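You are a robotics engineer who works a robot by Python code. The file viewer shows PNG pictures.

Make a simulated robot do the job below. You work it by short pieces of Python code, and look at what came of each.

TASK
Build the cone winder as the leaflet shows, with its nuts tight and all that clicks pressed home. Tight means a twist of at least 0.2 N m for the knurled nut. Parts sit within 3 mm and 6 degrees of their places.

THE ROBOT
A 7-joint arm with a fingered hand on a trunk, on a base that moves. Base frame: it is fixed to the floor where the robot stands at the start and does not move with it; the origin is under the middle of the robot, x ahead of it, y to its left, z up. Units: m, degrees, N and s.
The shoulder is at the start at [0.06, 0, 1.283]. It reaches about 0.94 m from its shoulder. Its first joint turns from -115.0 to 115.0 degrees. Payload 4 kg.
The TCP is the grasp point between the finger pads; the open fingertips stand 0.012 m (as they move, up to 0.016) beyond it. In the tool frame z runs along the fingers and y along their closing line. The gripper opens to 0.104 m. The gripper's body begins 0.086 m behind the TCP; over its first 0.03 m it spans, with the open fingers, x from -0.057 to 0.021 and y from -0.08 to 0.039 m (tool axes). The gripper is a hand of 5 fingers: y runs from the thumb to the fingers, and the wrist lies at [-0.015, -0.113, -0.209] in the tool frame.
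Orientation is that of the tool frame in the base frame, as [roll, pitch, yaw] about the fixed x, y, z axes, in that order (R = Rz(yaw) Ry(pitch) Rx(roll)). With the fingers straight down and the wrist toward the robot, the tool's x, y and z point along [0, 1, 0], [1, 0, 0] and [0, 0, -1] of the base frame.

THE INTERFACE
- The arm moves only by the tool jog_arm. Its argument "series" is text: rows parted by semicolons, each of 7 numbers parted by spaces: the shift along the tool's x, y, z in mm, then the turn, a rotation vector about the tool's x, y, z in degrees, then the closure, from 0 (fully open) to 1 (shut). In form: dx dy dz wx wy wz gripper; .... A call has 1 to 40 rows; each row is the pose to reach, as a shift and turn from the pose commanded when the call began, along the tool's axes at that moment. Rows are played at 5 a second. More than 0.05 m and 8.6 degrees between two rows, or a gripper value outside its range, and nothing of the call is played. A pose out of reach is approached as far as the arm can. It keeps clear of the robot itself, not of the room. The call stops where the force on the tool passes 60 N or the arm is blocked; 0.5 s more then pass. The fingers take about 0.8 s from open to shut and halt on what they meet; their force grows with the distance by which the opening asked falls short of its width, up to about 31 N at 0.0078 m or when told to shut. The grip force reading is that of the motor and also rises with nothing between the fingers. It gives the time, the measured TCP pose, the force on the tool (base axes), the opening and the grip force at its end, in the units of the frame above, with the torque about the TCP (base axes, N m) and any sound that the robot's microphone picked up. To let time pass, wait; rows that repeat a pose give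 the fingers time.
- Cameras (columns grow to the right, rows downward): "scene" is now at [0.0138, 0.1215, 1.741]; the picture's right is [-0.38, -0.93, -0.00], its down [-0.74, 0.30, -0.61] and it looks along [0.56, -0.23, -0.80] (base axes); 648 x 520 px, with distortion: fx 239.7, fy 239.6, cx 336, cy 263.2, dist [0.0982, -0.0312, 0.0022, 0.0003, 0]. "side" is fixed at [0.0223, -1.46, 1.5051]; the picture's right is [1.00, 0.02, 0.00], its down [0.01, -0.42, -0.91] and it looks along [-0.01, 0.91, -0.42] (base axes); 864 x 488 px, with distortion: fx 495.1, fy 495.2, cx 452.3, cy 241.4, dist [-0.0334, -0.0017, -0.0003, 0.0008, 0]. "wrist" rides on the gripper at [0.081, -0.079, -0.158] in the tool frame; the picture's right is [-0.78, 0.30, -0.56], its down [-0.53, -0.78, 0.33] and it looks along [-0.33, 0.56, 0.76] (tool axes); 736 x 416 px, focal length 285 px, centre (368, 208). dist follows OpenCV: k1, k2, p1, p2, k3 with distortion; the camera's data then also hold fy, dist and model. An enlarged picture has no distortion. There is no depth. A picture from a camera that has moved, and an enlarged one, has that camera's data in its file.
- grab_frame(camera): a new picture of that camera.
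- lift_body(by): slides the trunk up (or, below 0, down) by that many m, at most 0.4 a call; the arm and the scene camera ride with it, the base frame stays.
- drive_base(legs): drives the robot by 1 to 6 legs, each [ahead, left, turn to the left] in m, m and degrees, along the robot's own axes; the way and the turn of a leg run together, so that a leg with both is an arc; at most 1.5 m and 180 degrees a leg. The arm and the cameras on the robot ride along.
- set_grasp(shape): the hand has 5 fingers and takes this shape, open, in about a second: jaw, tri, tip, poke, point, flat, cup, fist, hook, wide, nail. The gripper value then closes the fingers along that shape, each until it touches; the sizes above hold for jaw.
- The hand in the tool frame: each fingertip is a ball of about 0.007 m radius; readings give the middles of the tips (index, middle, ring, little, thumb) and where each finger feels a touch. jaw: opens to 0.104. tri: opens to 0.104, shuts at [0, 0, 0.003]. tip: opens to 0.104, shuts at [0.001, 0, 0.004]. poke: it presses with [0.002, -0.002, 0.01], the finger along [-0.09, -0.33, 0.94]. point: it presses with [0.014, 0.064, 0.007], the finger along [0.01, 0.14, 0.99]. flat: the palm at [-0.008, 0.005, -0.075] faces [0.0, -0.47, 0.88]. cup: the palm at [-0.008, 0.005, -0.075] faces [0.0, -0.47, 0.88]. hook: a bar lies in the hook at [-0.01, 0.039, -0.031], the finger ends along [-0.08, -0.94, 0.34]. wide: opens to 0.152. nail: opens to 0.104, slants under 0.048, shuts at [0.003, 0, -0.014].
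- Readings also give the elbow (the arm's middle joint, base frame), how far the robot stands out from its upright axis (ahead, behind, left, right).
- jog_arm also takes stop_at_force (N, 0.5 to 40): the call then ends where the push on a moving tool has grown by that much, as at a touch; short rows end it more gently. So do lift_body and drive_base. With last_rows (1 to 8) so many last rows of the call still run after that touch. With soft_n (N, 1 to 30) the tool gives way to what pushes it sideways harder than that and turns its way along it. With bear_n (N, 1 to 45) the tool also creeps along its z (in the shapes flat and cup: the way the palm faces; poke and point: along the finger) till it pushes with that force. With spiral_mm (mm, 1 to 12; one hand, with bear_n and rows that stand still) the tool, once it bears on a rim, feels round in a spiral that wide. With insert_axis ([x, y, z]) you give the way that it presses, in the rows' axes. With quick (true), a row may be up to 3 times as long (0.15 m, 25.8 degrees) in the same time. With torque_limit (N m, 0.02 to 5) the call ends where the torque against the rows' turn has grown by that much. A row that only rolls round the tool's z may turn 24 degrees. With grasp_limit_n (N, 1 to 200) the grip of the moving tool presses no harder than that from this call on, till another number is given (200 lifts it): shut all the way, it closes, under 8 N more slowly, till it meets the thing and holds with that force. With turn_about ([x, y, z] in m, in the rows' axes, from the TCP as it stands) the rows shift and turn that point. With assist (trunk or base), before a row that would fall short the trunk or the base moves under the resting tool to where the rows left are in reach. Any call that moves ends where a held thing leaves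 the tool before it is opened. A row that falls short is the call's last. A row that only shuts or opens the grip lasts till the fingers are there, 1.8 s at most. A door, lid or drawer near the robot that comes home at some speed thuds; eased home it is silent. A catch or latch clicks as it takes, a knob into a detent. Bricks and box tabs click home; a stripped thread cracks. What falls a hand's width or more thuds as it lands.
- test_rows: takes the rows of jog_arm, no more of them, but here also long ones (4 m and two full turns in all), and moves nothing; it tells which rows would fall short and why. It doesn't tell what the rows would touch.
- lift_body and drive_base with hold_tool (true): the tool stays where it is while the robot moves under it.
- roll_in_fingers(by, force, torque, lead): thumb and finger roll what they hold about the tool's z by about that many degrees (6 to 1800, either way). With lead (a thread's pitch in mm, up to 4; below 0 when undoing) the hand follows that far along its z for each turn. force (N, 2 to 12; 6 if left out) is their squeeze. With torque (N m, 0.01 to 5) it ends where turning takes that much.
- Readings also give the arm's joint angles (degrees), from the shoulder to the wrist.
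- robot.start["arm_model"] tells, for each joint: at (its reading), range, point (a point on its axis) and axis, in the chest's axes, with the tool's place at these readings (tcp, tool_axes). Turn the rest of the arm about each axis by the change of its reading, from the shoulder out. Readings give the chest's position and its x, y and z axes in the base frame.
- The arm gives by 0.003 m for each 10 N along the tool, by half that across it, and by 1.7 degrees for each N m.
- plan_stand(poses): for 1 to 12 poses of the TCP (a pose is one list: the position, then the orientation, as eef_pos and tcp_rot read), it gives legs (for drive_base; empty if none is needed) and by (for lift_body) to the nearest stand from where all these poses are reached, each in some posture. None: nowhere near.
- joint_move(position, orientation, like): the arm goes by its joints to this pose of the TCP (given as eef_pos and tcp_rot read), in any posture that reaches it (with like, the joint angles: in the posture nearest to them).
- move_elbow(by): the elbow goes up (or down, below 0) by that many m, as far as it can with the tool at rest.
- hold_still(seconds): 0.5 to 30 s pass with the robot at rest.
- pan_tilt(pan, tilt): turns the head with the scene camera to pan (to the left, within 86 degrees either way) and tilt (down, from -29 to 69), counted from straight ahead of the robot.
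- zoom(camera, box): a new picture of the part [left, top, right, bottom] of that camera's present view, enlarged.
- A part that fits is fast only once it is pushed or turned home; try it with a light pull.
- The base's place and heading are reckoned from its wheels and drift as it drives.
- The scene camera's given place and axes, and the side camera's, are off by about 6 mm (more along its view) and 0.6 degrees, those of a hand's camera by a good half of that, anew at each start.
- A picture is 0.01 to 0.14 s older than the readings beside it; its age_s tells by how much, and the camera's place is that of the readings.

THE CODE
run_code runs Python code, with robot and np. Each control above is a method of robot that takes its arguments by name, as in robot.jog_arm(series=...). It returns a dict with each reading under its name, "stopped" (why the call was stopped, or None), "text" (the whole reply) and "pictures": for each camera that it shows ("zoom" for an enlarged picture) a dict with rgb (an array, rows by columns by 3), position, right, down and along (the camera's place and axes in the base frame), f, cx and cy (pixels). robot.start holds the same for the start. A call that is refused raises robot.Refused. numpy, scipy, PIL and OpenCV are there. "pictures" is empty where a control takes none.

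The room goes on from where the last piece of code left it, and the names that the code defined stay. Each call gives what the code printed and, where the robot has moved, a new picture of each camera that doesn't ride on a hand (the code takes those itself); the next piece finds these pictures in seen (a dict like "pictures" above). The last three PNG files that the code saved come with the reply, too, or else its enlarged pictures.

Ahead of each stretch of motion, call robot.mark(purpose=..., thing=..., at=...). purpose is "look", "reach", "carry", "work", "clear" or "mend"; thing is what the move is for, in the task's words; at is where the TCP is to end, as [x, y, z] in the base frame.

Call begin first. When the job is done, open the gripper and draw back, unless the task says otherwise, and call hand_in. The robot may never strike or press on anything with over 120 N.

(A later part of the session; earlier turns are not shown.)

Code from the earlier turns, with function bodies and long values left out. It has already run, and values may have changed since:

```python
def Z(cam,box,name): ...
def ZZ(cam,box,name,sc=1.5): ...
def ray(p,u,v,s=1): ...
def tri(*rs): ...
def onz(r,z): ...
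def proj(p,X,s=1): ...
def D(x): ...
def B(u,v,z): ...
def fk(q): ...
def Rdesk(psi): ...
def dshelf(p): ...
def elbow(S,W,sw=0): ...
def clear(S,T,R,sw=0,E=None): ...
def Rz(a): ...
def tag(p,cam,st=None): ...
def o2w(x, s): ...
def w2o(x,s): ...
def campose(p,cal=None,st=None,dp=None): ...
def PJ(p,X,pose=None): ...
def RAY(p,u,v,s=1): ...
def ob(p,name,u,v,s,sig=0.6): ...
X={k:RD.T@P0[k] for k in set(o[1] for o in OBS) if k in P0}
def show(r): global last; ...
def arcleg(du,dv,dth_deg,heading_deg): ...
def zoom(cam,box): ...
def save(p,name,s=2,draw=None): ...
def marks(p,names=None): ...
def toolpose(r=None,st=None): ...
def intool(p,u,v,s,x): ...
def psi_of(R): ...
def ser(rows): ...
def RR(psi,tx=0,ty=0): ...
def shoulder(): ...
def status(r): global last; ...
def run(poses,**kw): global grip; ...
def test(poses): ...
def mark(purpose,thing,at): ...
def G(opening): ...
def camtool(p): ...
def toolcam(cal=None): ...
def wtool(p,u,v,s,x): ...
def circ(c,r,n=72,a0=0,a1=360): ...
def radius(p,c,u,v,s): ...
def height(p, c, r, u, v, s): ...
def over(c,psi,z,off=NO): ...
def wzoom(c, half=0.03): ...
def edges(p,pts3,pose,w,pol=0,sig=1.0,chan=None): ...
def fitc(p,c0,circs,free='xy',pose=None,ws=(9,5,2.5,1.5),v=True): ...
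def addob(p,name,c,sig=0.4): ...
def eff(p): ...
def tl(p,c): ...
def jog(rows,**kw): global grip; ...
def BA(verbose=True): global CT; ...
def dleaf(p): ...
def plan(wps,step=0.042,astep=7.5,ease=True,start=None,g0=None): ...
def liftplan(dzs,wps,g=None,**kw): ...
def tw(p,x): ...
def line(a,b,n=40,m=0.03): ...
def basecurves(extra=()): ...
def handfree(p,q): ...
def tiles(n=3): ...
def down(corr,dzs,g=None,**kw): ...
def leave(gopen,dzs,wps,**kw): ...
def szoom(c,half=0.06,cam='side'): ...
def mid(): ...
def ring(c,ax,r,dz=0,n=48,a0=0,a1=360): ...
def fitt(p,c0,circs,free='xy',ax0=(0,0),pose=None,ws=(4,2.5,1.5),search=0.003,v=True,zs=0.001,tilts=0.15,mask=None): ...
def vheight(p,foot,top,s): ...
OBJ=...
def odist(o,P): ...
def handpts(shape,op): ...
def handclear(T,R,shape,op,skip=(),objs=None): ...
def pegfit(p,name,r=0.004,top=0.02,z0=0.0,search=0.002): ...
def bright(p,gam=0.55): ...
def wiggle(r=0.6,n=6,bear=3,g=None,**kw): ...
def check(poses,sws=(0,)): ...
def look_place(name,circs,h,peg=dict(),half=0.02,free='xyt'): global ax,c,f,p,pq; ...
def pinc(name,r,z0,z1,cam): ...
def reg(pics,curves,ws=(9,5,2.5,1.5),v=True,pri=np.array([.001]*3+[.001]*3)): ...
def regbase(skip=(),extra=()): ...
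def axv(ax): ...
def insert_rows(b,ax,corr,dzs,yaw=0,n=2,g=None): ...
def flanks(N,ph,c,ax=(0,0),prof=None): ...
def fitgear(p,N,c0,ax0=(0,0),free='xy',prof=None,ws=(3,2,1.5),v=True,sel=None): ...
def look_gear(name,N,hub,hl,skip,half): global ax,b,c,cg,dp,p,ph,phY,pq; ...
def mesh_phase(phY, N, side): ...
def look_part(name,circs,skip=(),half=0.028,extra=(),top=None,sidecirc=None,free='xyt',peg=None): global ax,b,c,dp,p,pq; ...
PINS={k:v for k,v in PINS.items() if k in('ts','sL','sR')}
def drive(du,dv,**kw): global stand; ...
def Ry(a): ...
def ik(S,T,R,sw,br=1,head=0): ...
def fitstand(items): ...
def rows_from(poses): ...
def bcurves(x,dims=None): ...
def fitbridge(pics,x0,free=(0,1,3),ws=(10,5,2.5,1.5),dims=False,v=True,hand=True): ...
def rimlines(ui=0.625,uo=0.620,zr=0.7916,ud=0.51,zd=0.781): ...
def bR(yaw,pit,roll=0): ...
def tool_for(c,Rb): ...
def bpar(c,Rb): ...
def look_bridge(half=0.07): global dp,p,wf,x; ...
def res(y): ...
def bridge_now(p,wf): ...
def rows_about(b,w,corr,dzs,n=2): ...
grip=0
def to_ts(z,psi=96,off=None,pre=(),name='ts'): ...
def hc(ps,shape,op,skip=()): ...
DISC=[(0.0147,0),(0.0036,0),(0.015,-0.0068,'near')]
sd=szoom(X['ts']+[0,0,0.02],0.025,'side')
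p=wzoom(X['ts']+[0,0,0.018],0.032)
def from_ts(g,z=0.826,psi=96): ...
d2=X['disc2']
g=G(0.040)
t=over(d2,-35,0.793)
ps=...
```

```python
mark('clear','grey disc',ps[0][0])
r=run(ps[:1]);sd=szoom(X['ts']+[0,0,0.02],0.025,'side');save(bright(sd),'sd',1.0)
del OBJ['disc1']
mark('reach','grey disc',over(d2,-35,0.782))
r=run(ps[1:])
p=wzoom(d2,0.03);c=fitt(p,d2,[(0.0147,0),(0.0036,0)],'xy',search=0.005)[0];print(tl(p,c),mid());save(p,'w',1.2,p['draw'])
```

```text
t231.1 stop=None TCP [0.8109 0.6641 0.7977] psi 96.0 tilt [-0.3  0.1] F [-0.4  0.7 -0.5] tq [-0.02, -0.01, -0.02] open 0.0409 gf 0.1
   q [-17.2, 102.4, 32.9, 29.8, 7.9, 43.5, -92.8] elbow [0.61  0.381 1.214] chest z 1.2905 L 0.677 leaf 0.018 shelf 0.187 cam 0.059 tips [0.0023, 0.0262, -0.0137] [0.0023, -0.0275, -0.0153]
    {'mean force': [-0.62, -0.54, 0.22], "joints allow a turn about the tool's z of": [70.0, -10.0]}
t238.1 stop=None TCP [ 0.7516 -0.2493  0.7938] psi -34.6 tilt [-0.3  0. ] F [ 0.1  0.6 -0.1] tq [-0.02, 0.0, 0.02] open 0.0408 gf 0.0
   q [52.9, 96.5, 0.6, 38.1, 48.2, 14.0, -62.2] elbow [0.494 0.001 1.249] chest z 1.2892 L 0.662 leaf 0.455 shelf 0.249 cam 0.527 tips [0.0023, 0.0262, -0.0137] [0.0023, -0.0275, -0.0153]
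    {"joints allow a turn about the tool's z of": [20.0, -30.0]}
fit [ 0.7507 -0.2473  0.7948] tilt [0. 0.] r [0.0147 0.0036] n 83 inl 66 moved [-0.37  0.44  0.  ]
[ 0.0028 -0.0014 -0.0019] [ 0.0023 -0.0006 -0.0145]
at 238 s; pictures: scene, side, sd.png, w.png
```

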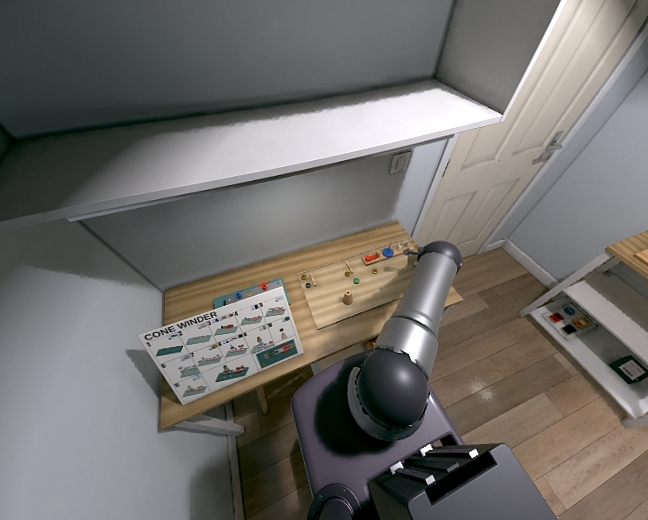

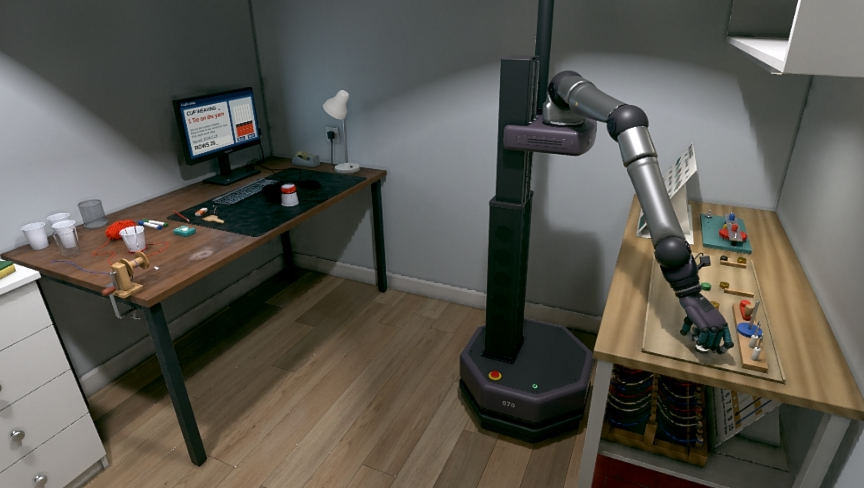

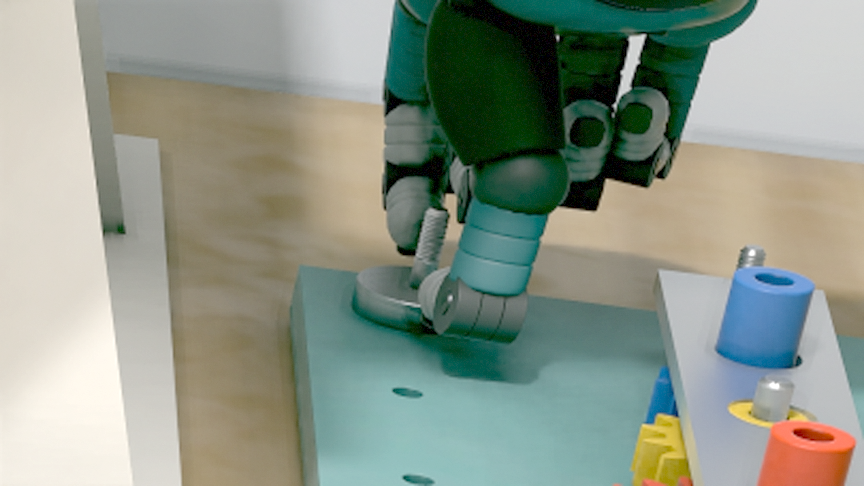

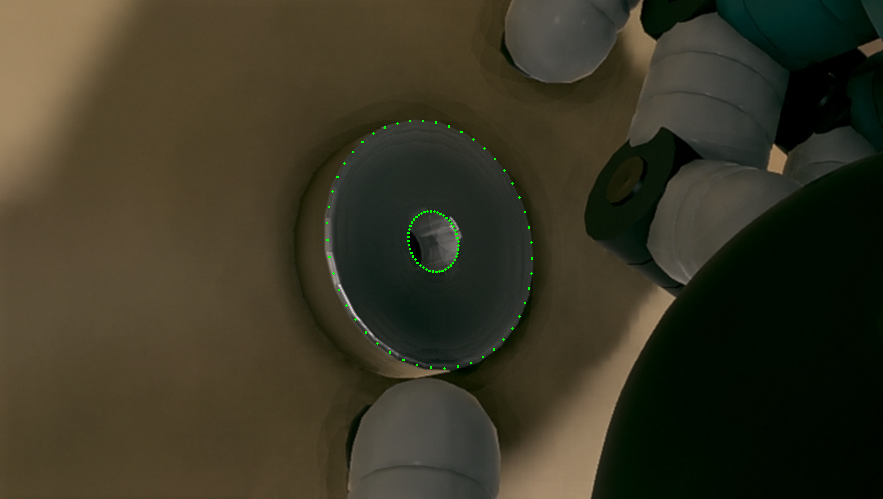

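```python
g=grip;a=[0.9,-0.4]
r=jog([[*a,4,0,0,0,g],[*a,8,0,0,0,g],[*a,10,0,0,0,g],[*a,11,0,0,0,g],[*a,11.3,0,0,0,g],[*a,11.3,0,0,0,g],[*a,11.3,0,0,0,1],[*a,11.3,0,0,0,1]],bear_n=3,grasp_limit_n=6)
p=wzoom(c,0.03);c=fitt(p,c,[(0.0147,0),(0.0036,0)],'xy')[0];held=tl(p,c);print(held,mid())
if sum(t is not None for t in r.get('touch',[]))>=2 and r['opening']>0.02 and held[2]<-0.013:
    mark('carry','grey disc',over(X['ts'],97,0.80))
    r=down((0,0),[-4,-12,-20,-28])
    T,R=toolpose();p=wzoom(T+R@held,0.03);c,ax=fitt(p,tw(p,held),DISC,'xyzt',zs=0.001);held=tl(p,c);print(held)
save(p,'w',1.2,p['draw'])
sd=szoom(c,0.03,'side');save(sd,'sd',1.2,[(PJ(sd,ring(c,ax,0.0147,0)),(0,255,0))])
```

```text
t240.4 stop=None TCP [ 0.7506 -0.2476  0.78  ] psi -34.6 tilt [-0.3  0. ] F [ 0.2 -0.1  1.7] tq [0.04, 0.02, -0.01] open 0.028 gf 5.7
   q [52.7, 99.0, 0.2, 35.4, 47.9, 14.3, -61.5] elbow [0.496 0.004 1.234] chest z 1.2891 L 0.667 leaf 0.446 shelf 0.256 cam 0.525 tips [0.0015, 0.0192, -0.0151] [0.0024, -0.0228, -0.0154]
    {'mean force': [-0.11, -0.52, 3.47], 'touch': [[0.0033, 0.0141, -0.0112], None, None, None, [0.0, -0.0205, -0.0117]], "joints allow a turn about the tool's z of": [20.0, -20.0]}
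fit [ 0.7501 -0.2454  0.7948] tilt [0. 0.] r [0.0147 0.0036] n 76 inl 64 moved [-0.62  1.92  0.  ]
[ 0.0015 -0.002  -0.0153] [ 0.0019 -0.0018 -0.0152]
t241.6 stop=None TCP [ 0.7507 -0.2493  0.8073] psi -34.6 tilt [-0.4 -0. ] F [ 0.  -0.5 -0.3] tq [-0.02, -0.02, -0.02] open 0.0258 gf 2.6
   q [53.3, 93.9, 1.7, 41.3, 47.6, 13.2, -62.8] elbow [ 0.495 -0.004  1.268] chest z 1.2892 L 0.656 leaf 0.466 shelf 0.239 cam 0.526 tips [0.0024, 0.0188, -0.0136] [0.0019, -0.0215, -0.0147]
    {'touch': [[0.0008, 0.0155, -0.0142], None, None, None, [-0.0002, -0.0143, -0.0135]], "joints allow a turn about the tool's z of": [20.0, -30.0]}
fit [ 0.7507 -0.2464  0.8222] tilt [0.3 1.1] r [0.0147 0.0036 0.015 ] n 93 inl 66 moved [ 0.65 -0.07  0.43]
[ 0.0018 -0.0014 -0.0157]
at 242 s; pictures: scene, side, w.png, sd.png
```

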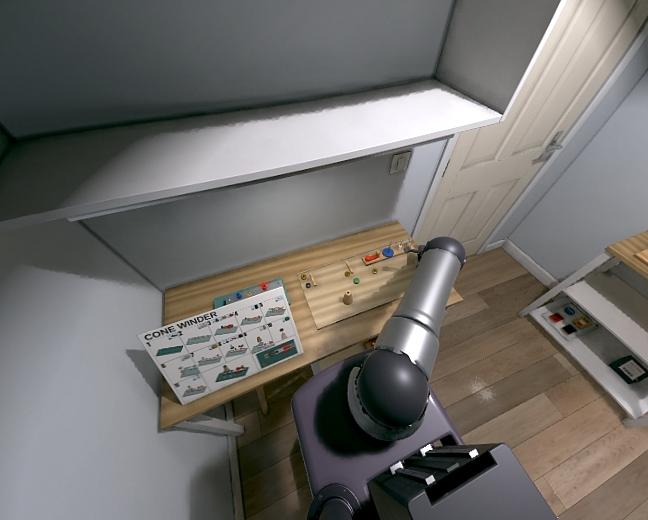

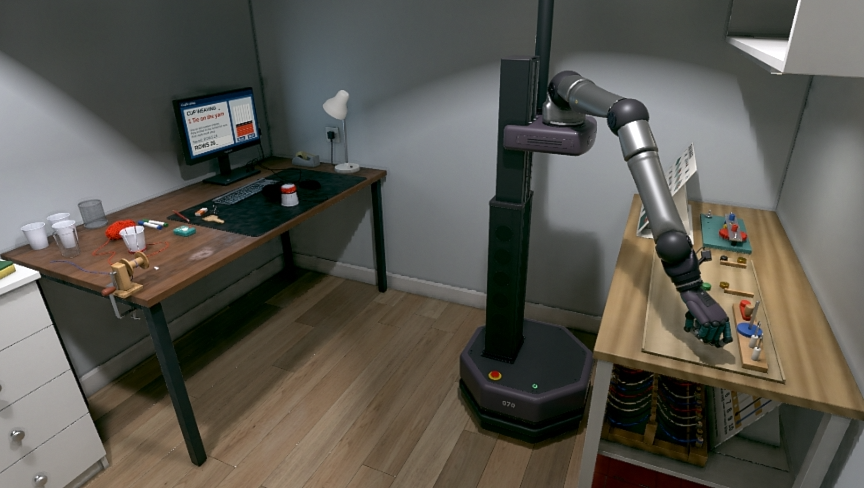

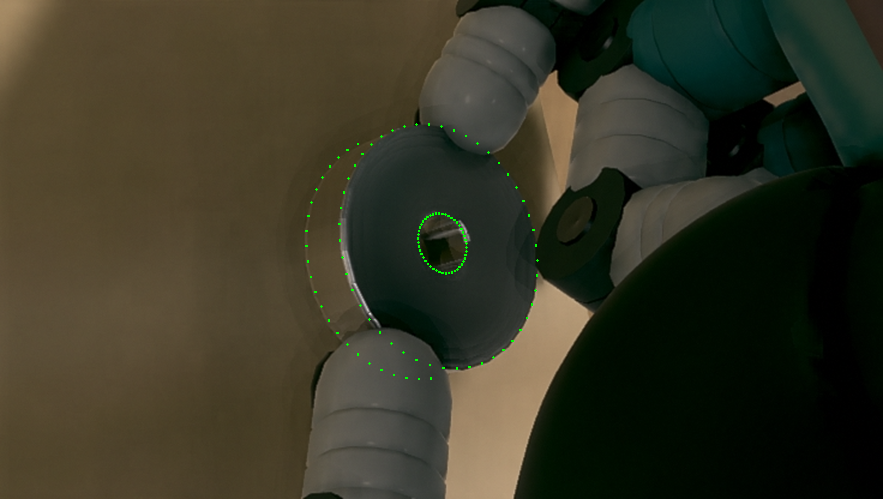

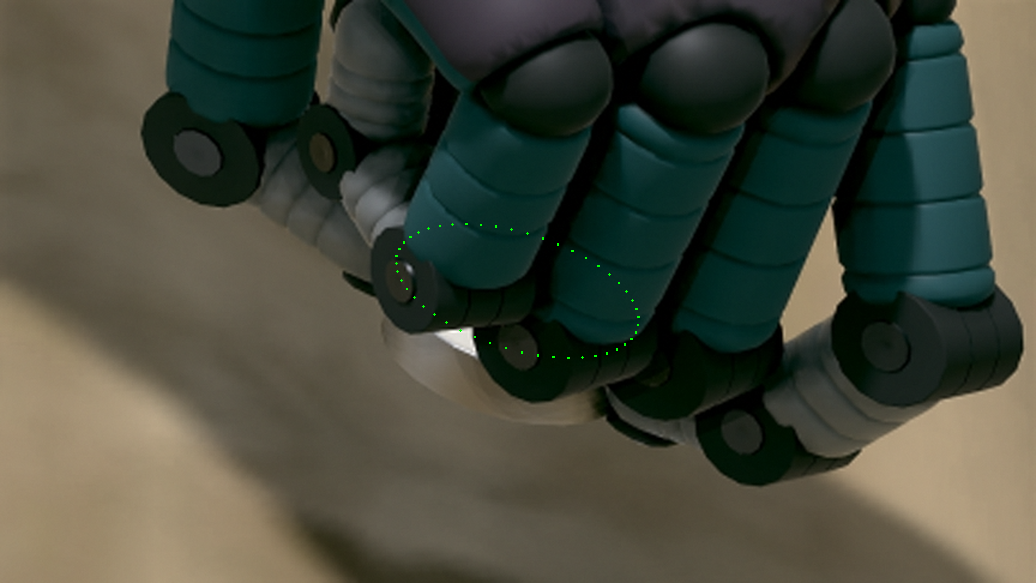

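```python
del OBJ['disc2']
ps=plan(to_ts(0.8235,pre=[(0.757,-0.21,0.835,-31,1),(0.785,-0.06,0.875,-8,1),(0.835,0.16,0.882,32,1)]))
check(ps,(0,30));hc(ps,'nail',0.026);r=test(ps);print(len(ps))
r=run(ps,grasp_limit_n=6)
look_part('ts',DISC,skip=('ts','sR'),half=0.032)
c1=fitt(p,X['ts']+[0,0,0.007],[(0.015,-0.0068,'near'),(0.0147,0,'near')],'xy')[0];print(c1-X['ts']);save(bright(p),'a',1.2,p['draw'])
```

```text
sw 0 rows 25 Lmax 0.673  forearm-leaflet 0.039  shelf 0.071  cam 0.044
sw 30 rows 25 Lmax 0.673  forearm-leaflet 0.040  shelf 0.090  cam 0.044
hand [(np.int64(24), np.float64(13.9), 'ts', 'thumb'), (np.int64(23), np.float64(23.3), 'ts', 'index'), (np.int64(21), np.float64(29.6), 'hubB', 'thumb')]
test: every row is in reach
fingertips at the last pose, as now bent (base frame): [[1.006, 0.334, 0.84], [1.011, 0.31, 0.88], [1.025, 0.303, 0.886], [1.036, 0.299, 0.892], [0.995, 0.296, 0.841]]
25
t247.9 stop=None TCP [0.8151 0.6641 0.8254] psi 95.8 tilt [-0.  0.] F [0.2 0.2 0.2] tq [0.02, -0.03, 0.0] open 0.0252 gf 3.4
   q [-16.7, 98.0, 30.3, 34.2, 10.0, 42.9, -91.8] elbow [0.615 0.376 1.243] chest z 1.2924 L 0.670 leaf 0.042 shelf 0.160 cam 0.048 tips [0.0024, 0.0188, -0.0136] [0.0011, -0.021, -0.0156]
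    {'touch': [[-0.0002, 0.0147, -0.0145], None, None, None, [-0.0011, -0.0148, -0.0135]], "joints allow a turn about the tool's z of": [70.0, -10.0]}
reg dp [-0.94 -0.91 -0.49] [ 0.007 -0.018 -0.036] n 50 inl 44 med 0.27
fit [0.8142 0.6604 0.8403] tilt [-0.8  0.5] r [0.0147 0.0036 0.015 ] n 92 inl 72 moved [ 0.89 -0.14  0.  ]
held [ 0.0009 -0.0017 -0.0157]
bottom err mm [ 6.4958 -1.1086  9.6438]
fit [0.8072 0.661  0.8017] tilt [0. 0.] r [0.015  0.0147] n 44 inl 37 moved [-0.57 -0.41  0.  ]
[-0.0006 -0.0004  0.007 ]
at 248 s; pictures: scene, side, b.png, a.png
```

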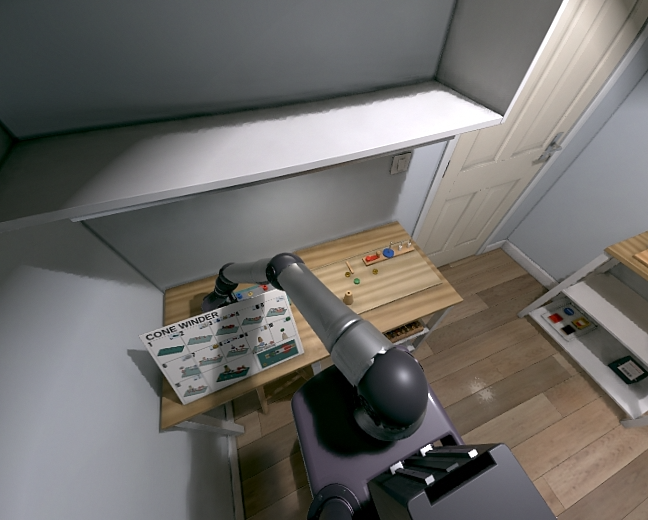

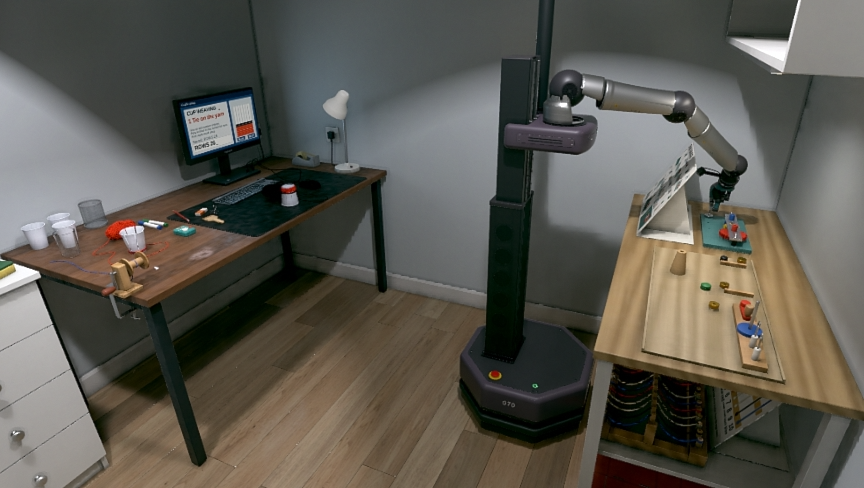

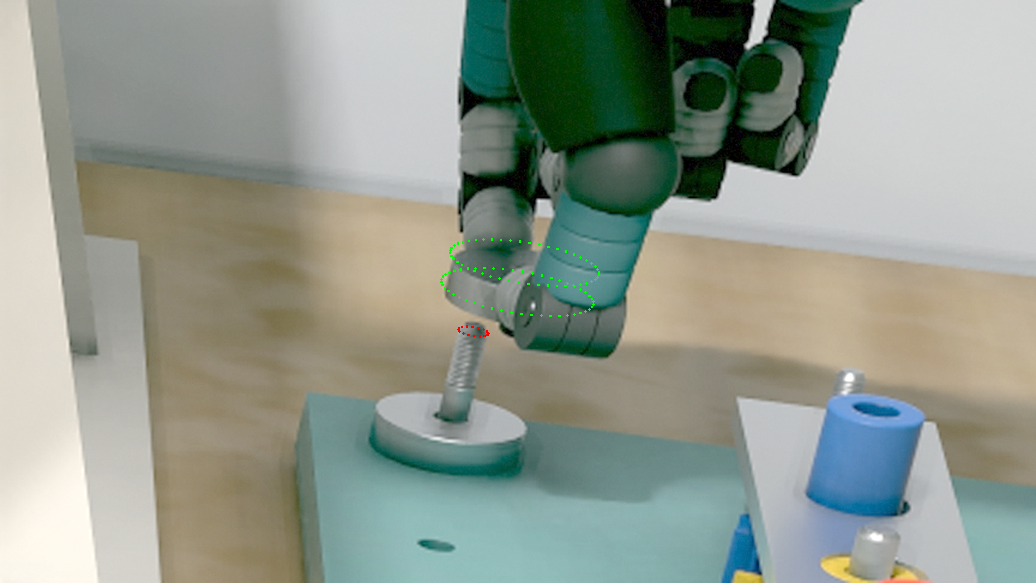

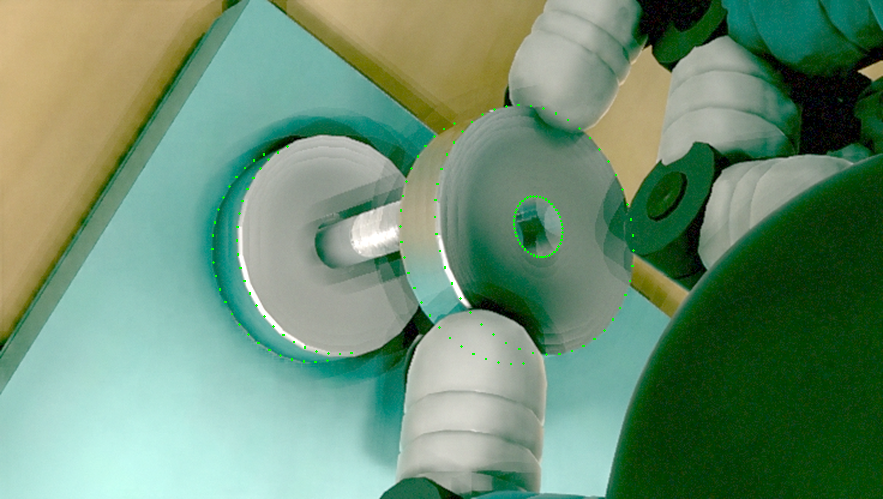

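```python
T,R=toolpose();rows=[np.r_[R.T@np.array([du,dv,-dz]),0,0,0,1] for du,dv,dz in [(-4,0.5,1),(-7,0.8,3),(-7,0.8,6),(-7,0.8,9),(-7,0.8,12),(-7,0.8,16),(-7,0.8,20),(-7,0.8,24),(-7,0.8,27)]]
r=jog(rows,stop_at_force=2)
sd=szoom(X['ts']+[0,0,0.02],0.025,'side');save(bright(sd),'sd',1.2)
p=wzoom(X['ts']+[0,0,0.018],0.032);save(bright(p),'a',1.2)
```

```text
t249.7 stop=stopped in row 6: the force on the tool changed by as much as was asked; the commanded pose now lies on the row's line, as far along as the tool got TCP [0.8072 0.6641 0.8181] psi 95.8 tilt [-0.  0.] F [ 0.5  0.2 -0.3] tq [0.01, 0.02, -0.05] open 0.0234 gf 2.7
   q [-16.6, 98.1, 30.6, 35.7, 10.0, 41.4, -92.3] elbow [0.615 0.373 1.245] chest z 1.2924 L 0.667 leaf 0.035 shelf 0.159 cam 0.045 tips [0.0032, 0.0177, -0.014] [0.0019, -0.0213, -0.0149]
    {'touch': [[0.0, 0.0131, -0.0092], None, None, None, [0.0012, -0.0149, -0.0117]], "joints allow a turn about the tool's z of": [70.0, -10.0], 'stopped in row 6': "the force on the tool changed by as much as was asked; the commanded pose now lies on the row's line, as far along as the tool got"}
at 250 s; pictures: scene, side, sd.png, a.png
```

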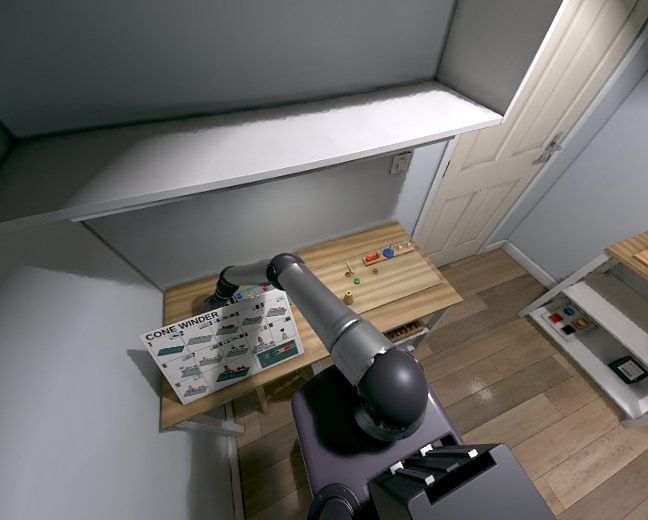

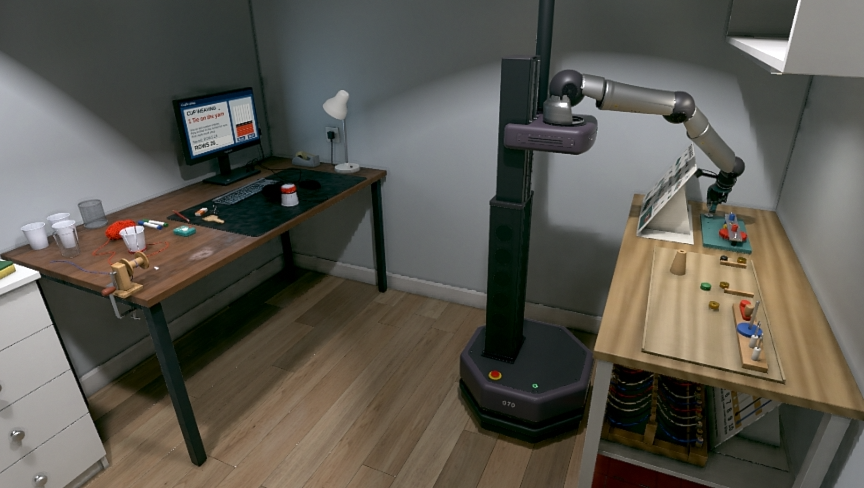

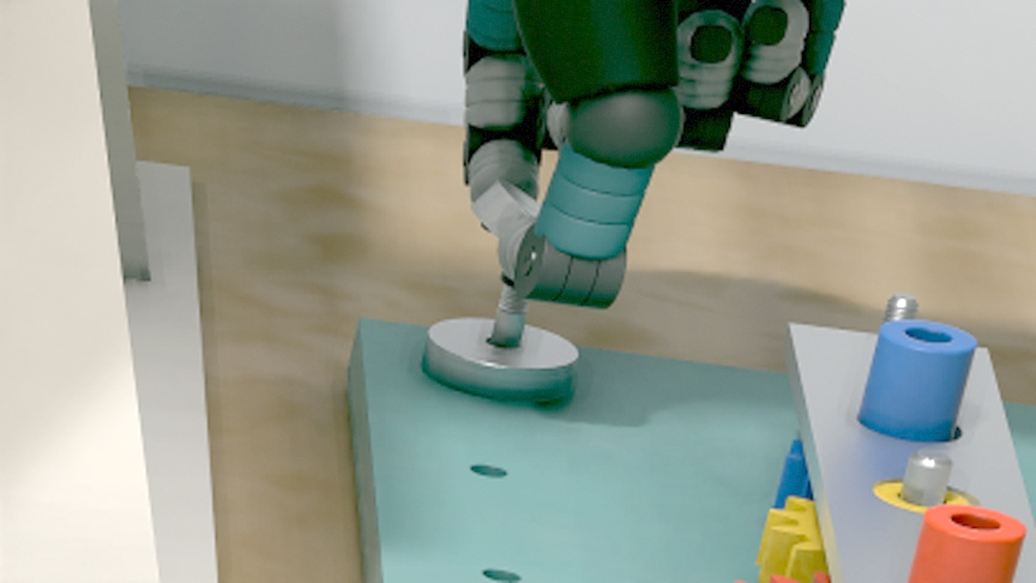

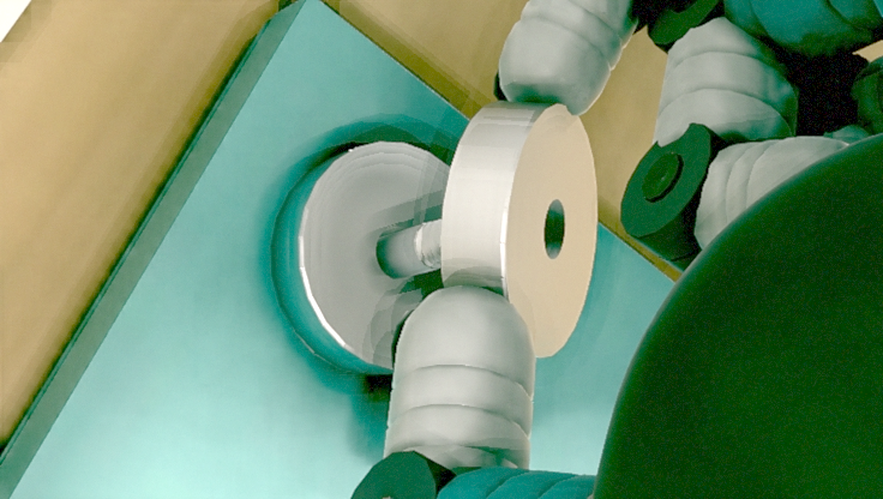

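```python
dp=regbase(('ts','sR'));p=wzoom(X['ts']+[0,0,0.026],0.025);p['dp']=dp
T,R=toolpose()
best=None
c,ax=fitt(p,tw(p,held)+[0.001,0,0.001],DISC,'xyzt',ax0=(0,np.radians(35)),tilts=1,zs=0.003,ws=(8,4,2.5,1.5),search=0.003);print(tl(p,c),axv(ax))
b=c-0.007*axv(ax);print('top',(c-X['tsT'])*1e3,'bottom',(b-X['tsT'])*1e3,X['tsT'])
f=fitt(p,X['ts']+[0,0,0.007],[(0.003,0.001,0.013,'side+'),(0.003,0.001,0.013,'side-'),(0.003,0,'near')],'xy',search=0.001)[0];print(f-X['ts'])
save(bright(p),'a',1.8,p['draw'])
sd=szoom(X['tsT'],0.02,'side');save(bright(sd),'sd',1.8,[(PJ(sd,ring(c,ax,0.015,dz)),(0,255,0)) for dz in(0,-0.007)]+[(PJ(sd,circ(X['tsT'],0.002,16)),(255,0,0))])
```

```text
reg dp [ 0.41  0.56 -1.12] [-0.005  0.002 -0.295] n 59 inl 56 med 0.19
fit [0.8105 0.6611 0.8325] tilt [-6.6 33.2] r [0.0147 0.0036 0.015 ] n 96 inl 89 moved [ 3.7  -0.42 -1.38]
[-0.0028 -0.0023 -0.0153] [0.5459 0.1081 0.8308]
top [ 2.8134 -0.3253  8.6213] bottom [-1.0079 -1.0819  2.8054] [0.8077 0.6615 0.8239]
fit [0.8071 0.6606 0.8017] tilt [0. 0.] r [0.003 0.003 0.003] n 53 inl 43 moved [-0.6  -0.84  0.  ]
[-0.0006 -0.0008  0.007 ]
at 250 s; pictures: a.png, sd.png
```

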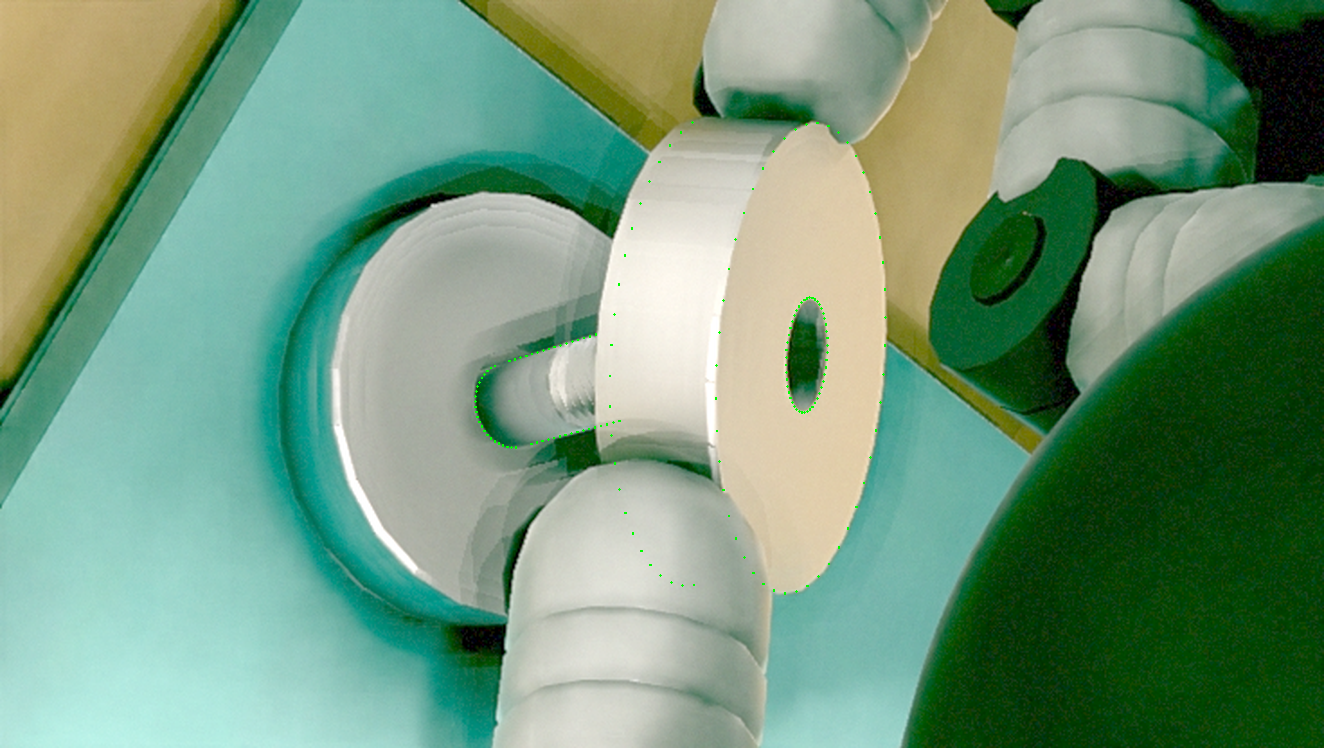

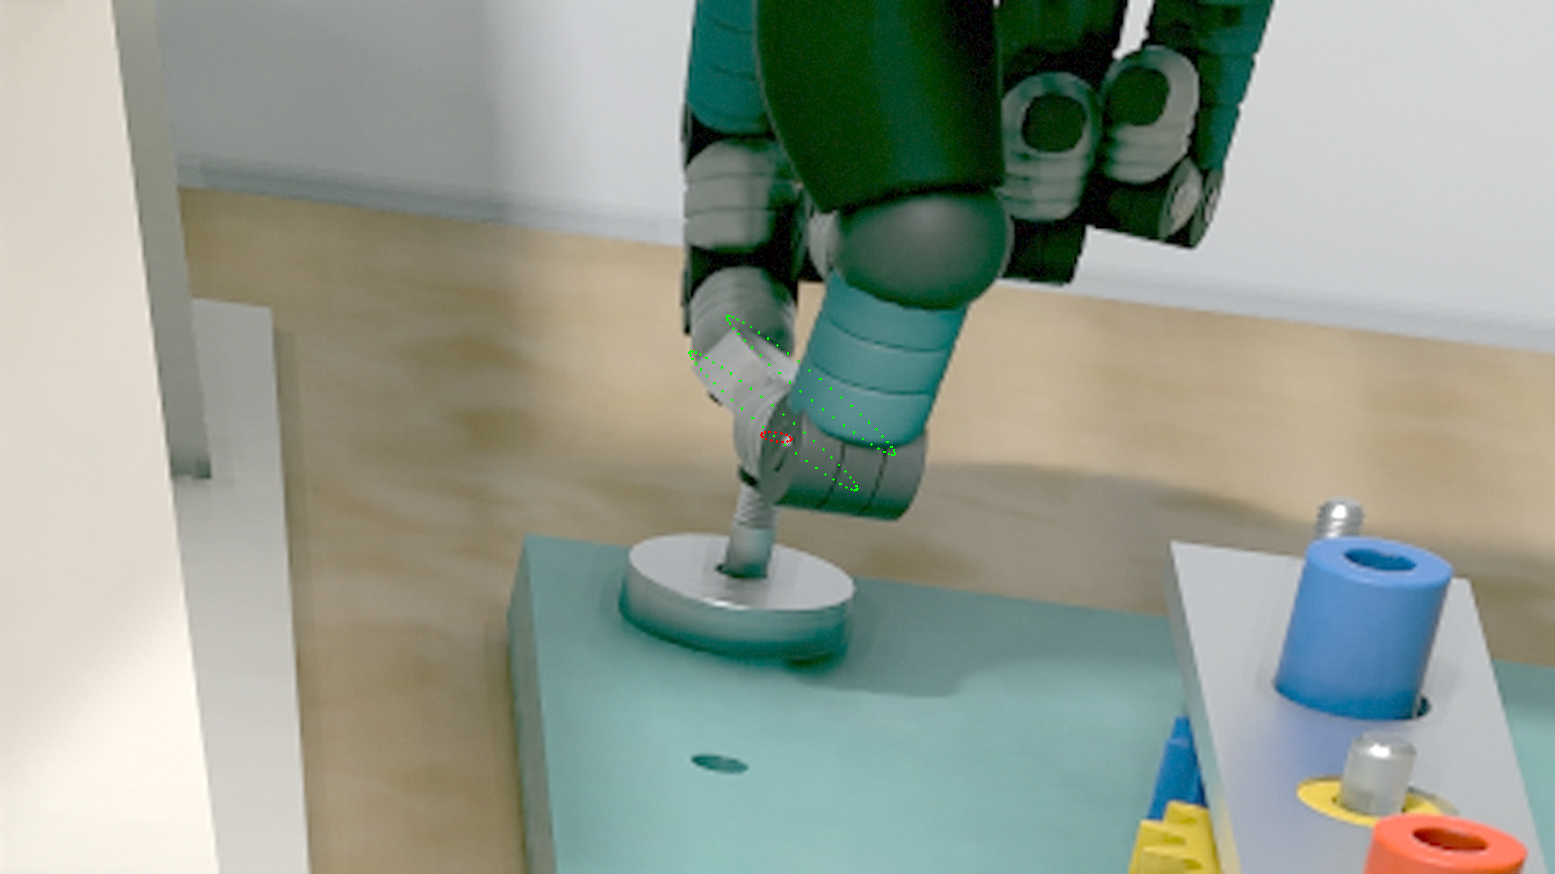

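```python
mark('mend','grey disc',over(X['ts'],96,0.81))
def shift(lst,g=None,**kw):
    T,R=toolpose();g=grip if g is None else g
    return jog([np.r_[R.T@np.array([du,dv,-dz]),0,0,0,g] for du,dv,dz in lst],**kw)
def look_disc(ax0):
    global p,c,ax,b
    dp=regbase(('ts','sR'));p=wzoom(X['ts']+[0,0,0.026],0.025);p['dp']=dp
    c,ax=fitt(p,tw(p,held),[(0.0147,0),(0.0036,0),(0.015,-0.0074,'near')],'xyzt',ax0=ax0,tilts=1,zs=0.001,ws=(8,4,2.5,1.5),search=0.003);print(tl(p,c))
    b=c-0.0075*axv(ax);print('top',(c-X['tsT'])*1e3,'bottom',(b-X['tsT'])*1e3)
    save(bright(p),'a',1.5,p['draw'])
    sd=szoom(X['tsT'],0.02,'side');save(bright(sd),'sd',1.5,[(PJ(sd,ring(c,ax,0.015,dz)),(0,255,0)) for dz in(0,-0.007)]+[(PJ(sd,circ(X['tsT'],0.002,16)),(255,0,0))])
held=tl(p,c)+[0.001,0,0.0005]
r=shift([(-0.3,-0.2,1),(-0.9,-0.3,2),(-1.5,-0.3,3)],stop_at_force=2)
look_disc((np.radians(-4),np.radians(18)))
```

```text
t250.8 stop=None TCP [0.8054 0.664  0.8157] psi 95.8 tilt [-0.  0.] F [ 0.8  0.1 -0.7] tq [-0.01, -0.03, 0.02] open 0.0235 gf 2.8
   q [-16.5, 98.4, 30.6, 35.9, 10.0, 41.1, -92.5] elbow [0.617 0.379 1.239] chest z 1.2925 L 0.666 leaf 0.033 shelf 0.162 cam 0.045 tips [0.0021, 0.0178, -0.0141] [0.0019, -0.0213, -0.0149]
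    {'touch': [[0.0007, 0.0128, -0.0084], None, None, None, [0.0012, -0.0155, -0.0139]], "joints allow a turn about the tool's z of": [70.0, -10.0]}
reg dp [-0.66  0.27  0.15] [ 0.004 -0.019 -0.324] n 58 inl 54 med 0.23
fit [0.8097 0.6611 0.8289] tilt [-2.5 18.3] r [0.0147 0.0036 0.015 ] n 53 inl 39 moved [ 1.37  0.66 -0.45]
[-0.0033 -0.0018 -0.0144]
top [ 2.0644 -0.3583  5.0276] bottom [-0.2876 -0.68   -2.0868]
at 251 s; pictures: scene, side, a.png, sd.png
```

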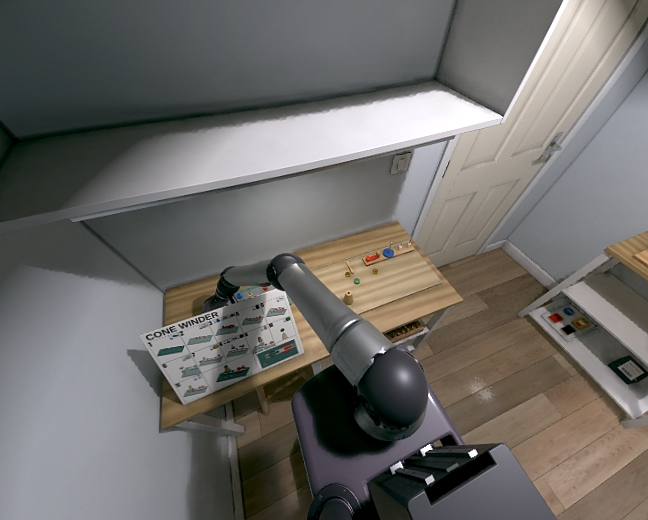

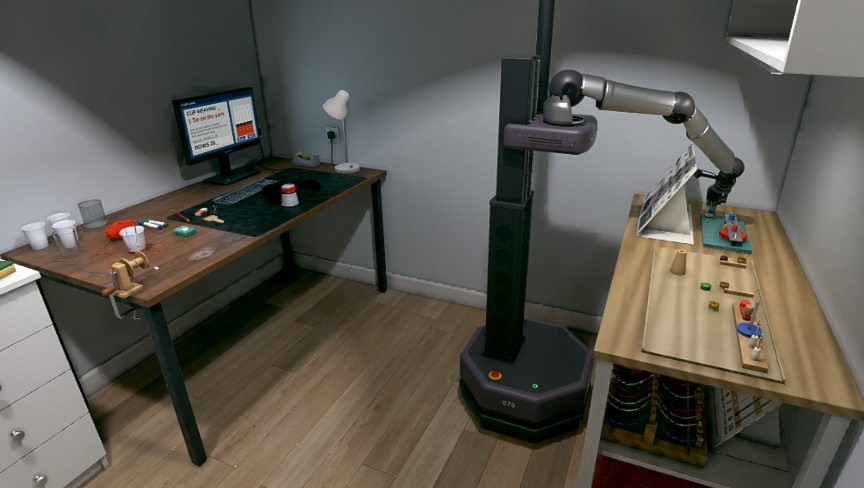

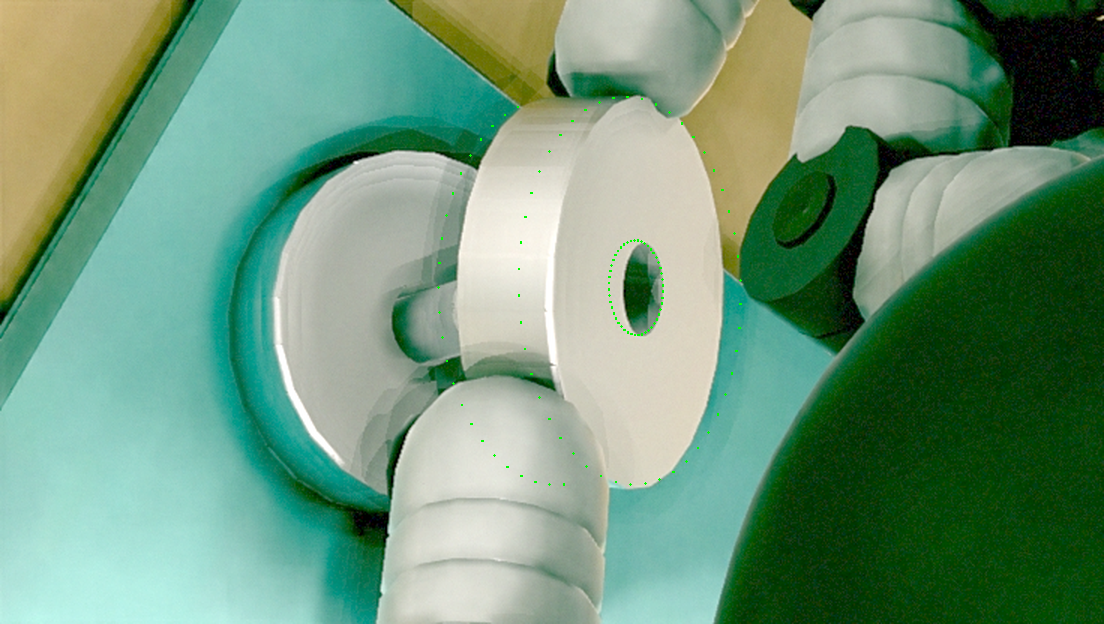

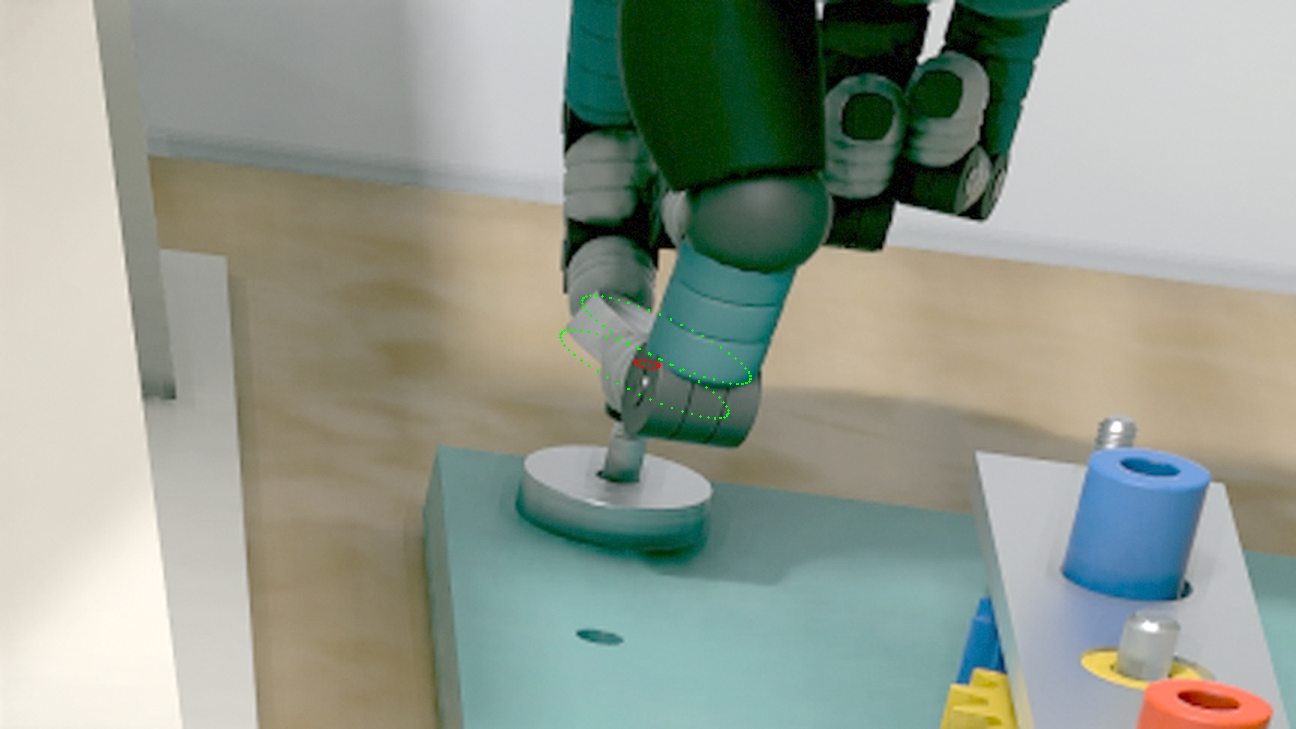

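```python
held=np.array([-0.0028,-0.0021,-0.0148]);look_disc((np.radians(-6),np.radians(28)))
```

```text
reg dp [-0.65  0.26  0.13] [ 0.005 -0.019 -0.318] n 59 inl 54 med 0.26
fit [0.8093 0.6604 0.8306] tilt [-6.1 27.1] r [0.0147 0.0036 0.015 ] n 93 inl 74 moved [ 0.04 -0.39  1.28]
[-0.0028 -0.0025 -0.0161]
top [ 1.6805 -1.0757  6.7683] bottom [-1.7346 -1.8392  0.1347]
at 251 s; pictures: a.png, sd.png
```

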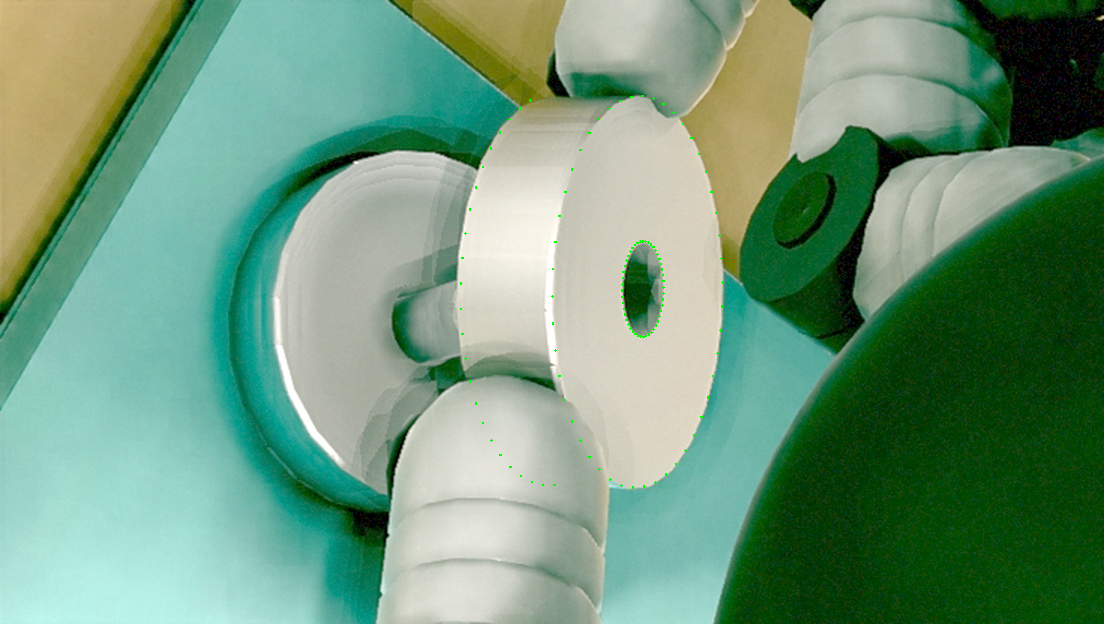

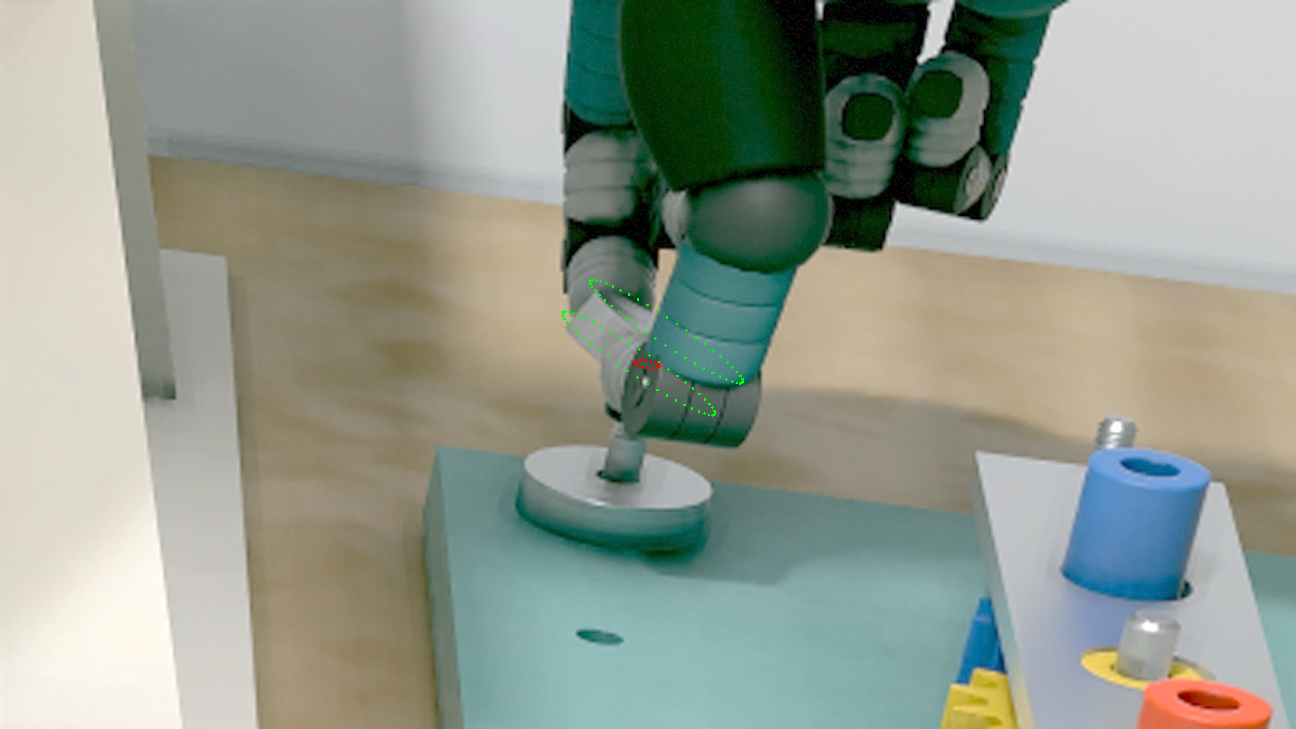

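```python
r=shift([(-0.9,0,0.6),(-1.8,0.1,1.4),(-2.6,0.2,2.4)],stop_at_force=2.5)
held=np.array([-0.0022,-0.0021,-0.0148]);look_disc((np.radians(-4),np.radians(13)))
```

```text
t251.9 stop=None TCP [0.8037 0.664  0.8125] psi 95.8 tilt [-0.  0.] F [ 0.9  0.  -1.1] tq [-0.04, 0.0, 0.02] open 0.0227 gf 2.5
   q [-16.4, 98.4, 30.7, 36.5, 10.0, 40.6, -92.7] elbow [0.619 0.379 1.241] chest z 1.2924 L 0.666 leaf 0.031 shelf 0.160 cam 0.045 tips [0.0033, 0.0168, -0.0138] [0.0019, -0.0213, -0.0149]
    {'touch': [[-0.0004, 0.0122, -0.0089], None, None, None, [0.0007, -0.0149, -0.014]], "joints allow a turn about the tool's z of": [70.0, -10.0]}
reg dp [-1.27  0.66 -0.57] [-0.003 -0.012 -0.414] n 59 inl 55 med 0.25
fit [0.8077 0.6602 0.8293] tilt [-7.3 17.3] r [0.0147 0.0036 0.015 ] n 99 inl 83 moved [ 1.92 -0.5   2.81]
[-0.0041 -0.0028 -0.0176]
top [ 0.0523 -1.2231  5.397 ] bottom [-2.17   -2.1675 -1.7037]
at 252 s; pictures: scene, side, a.png, sd.png
```

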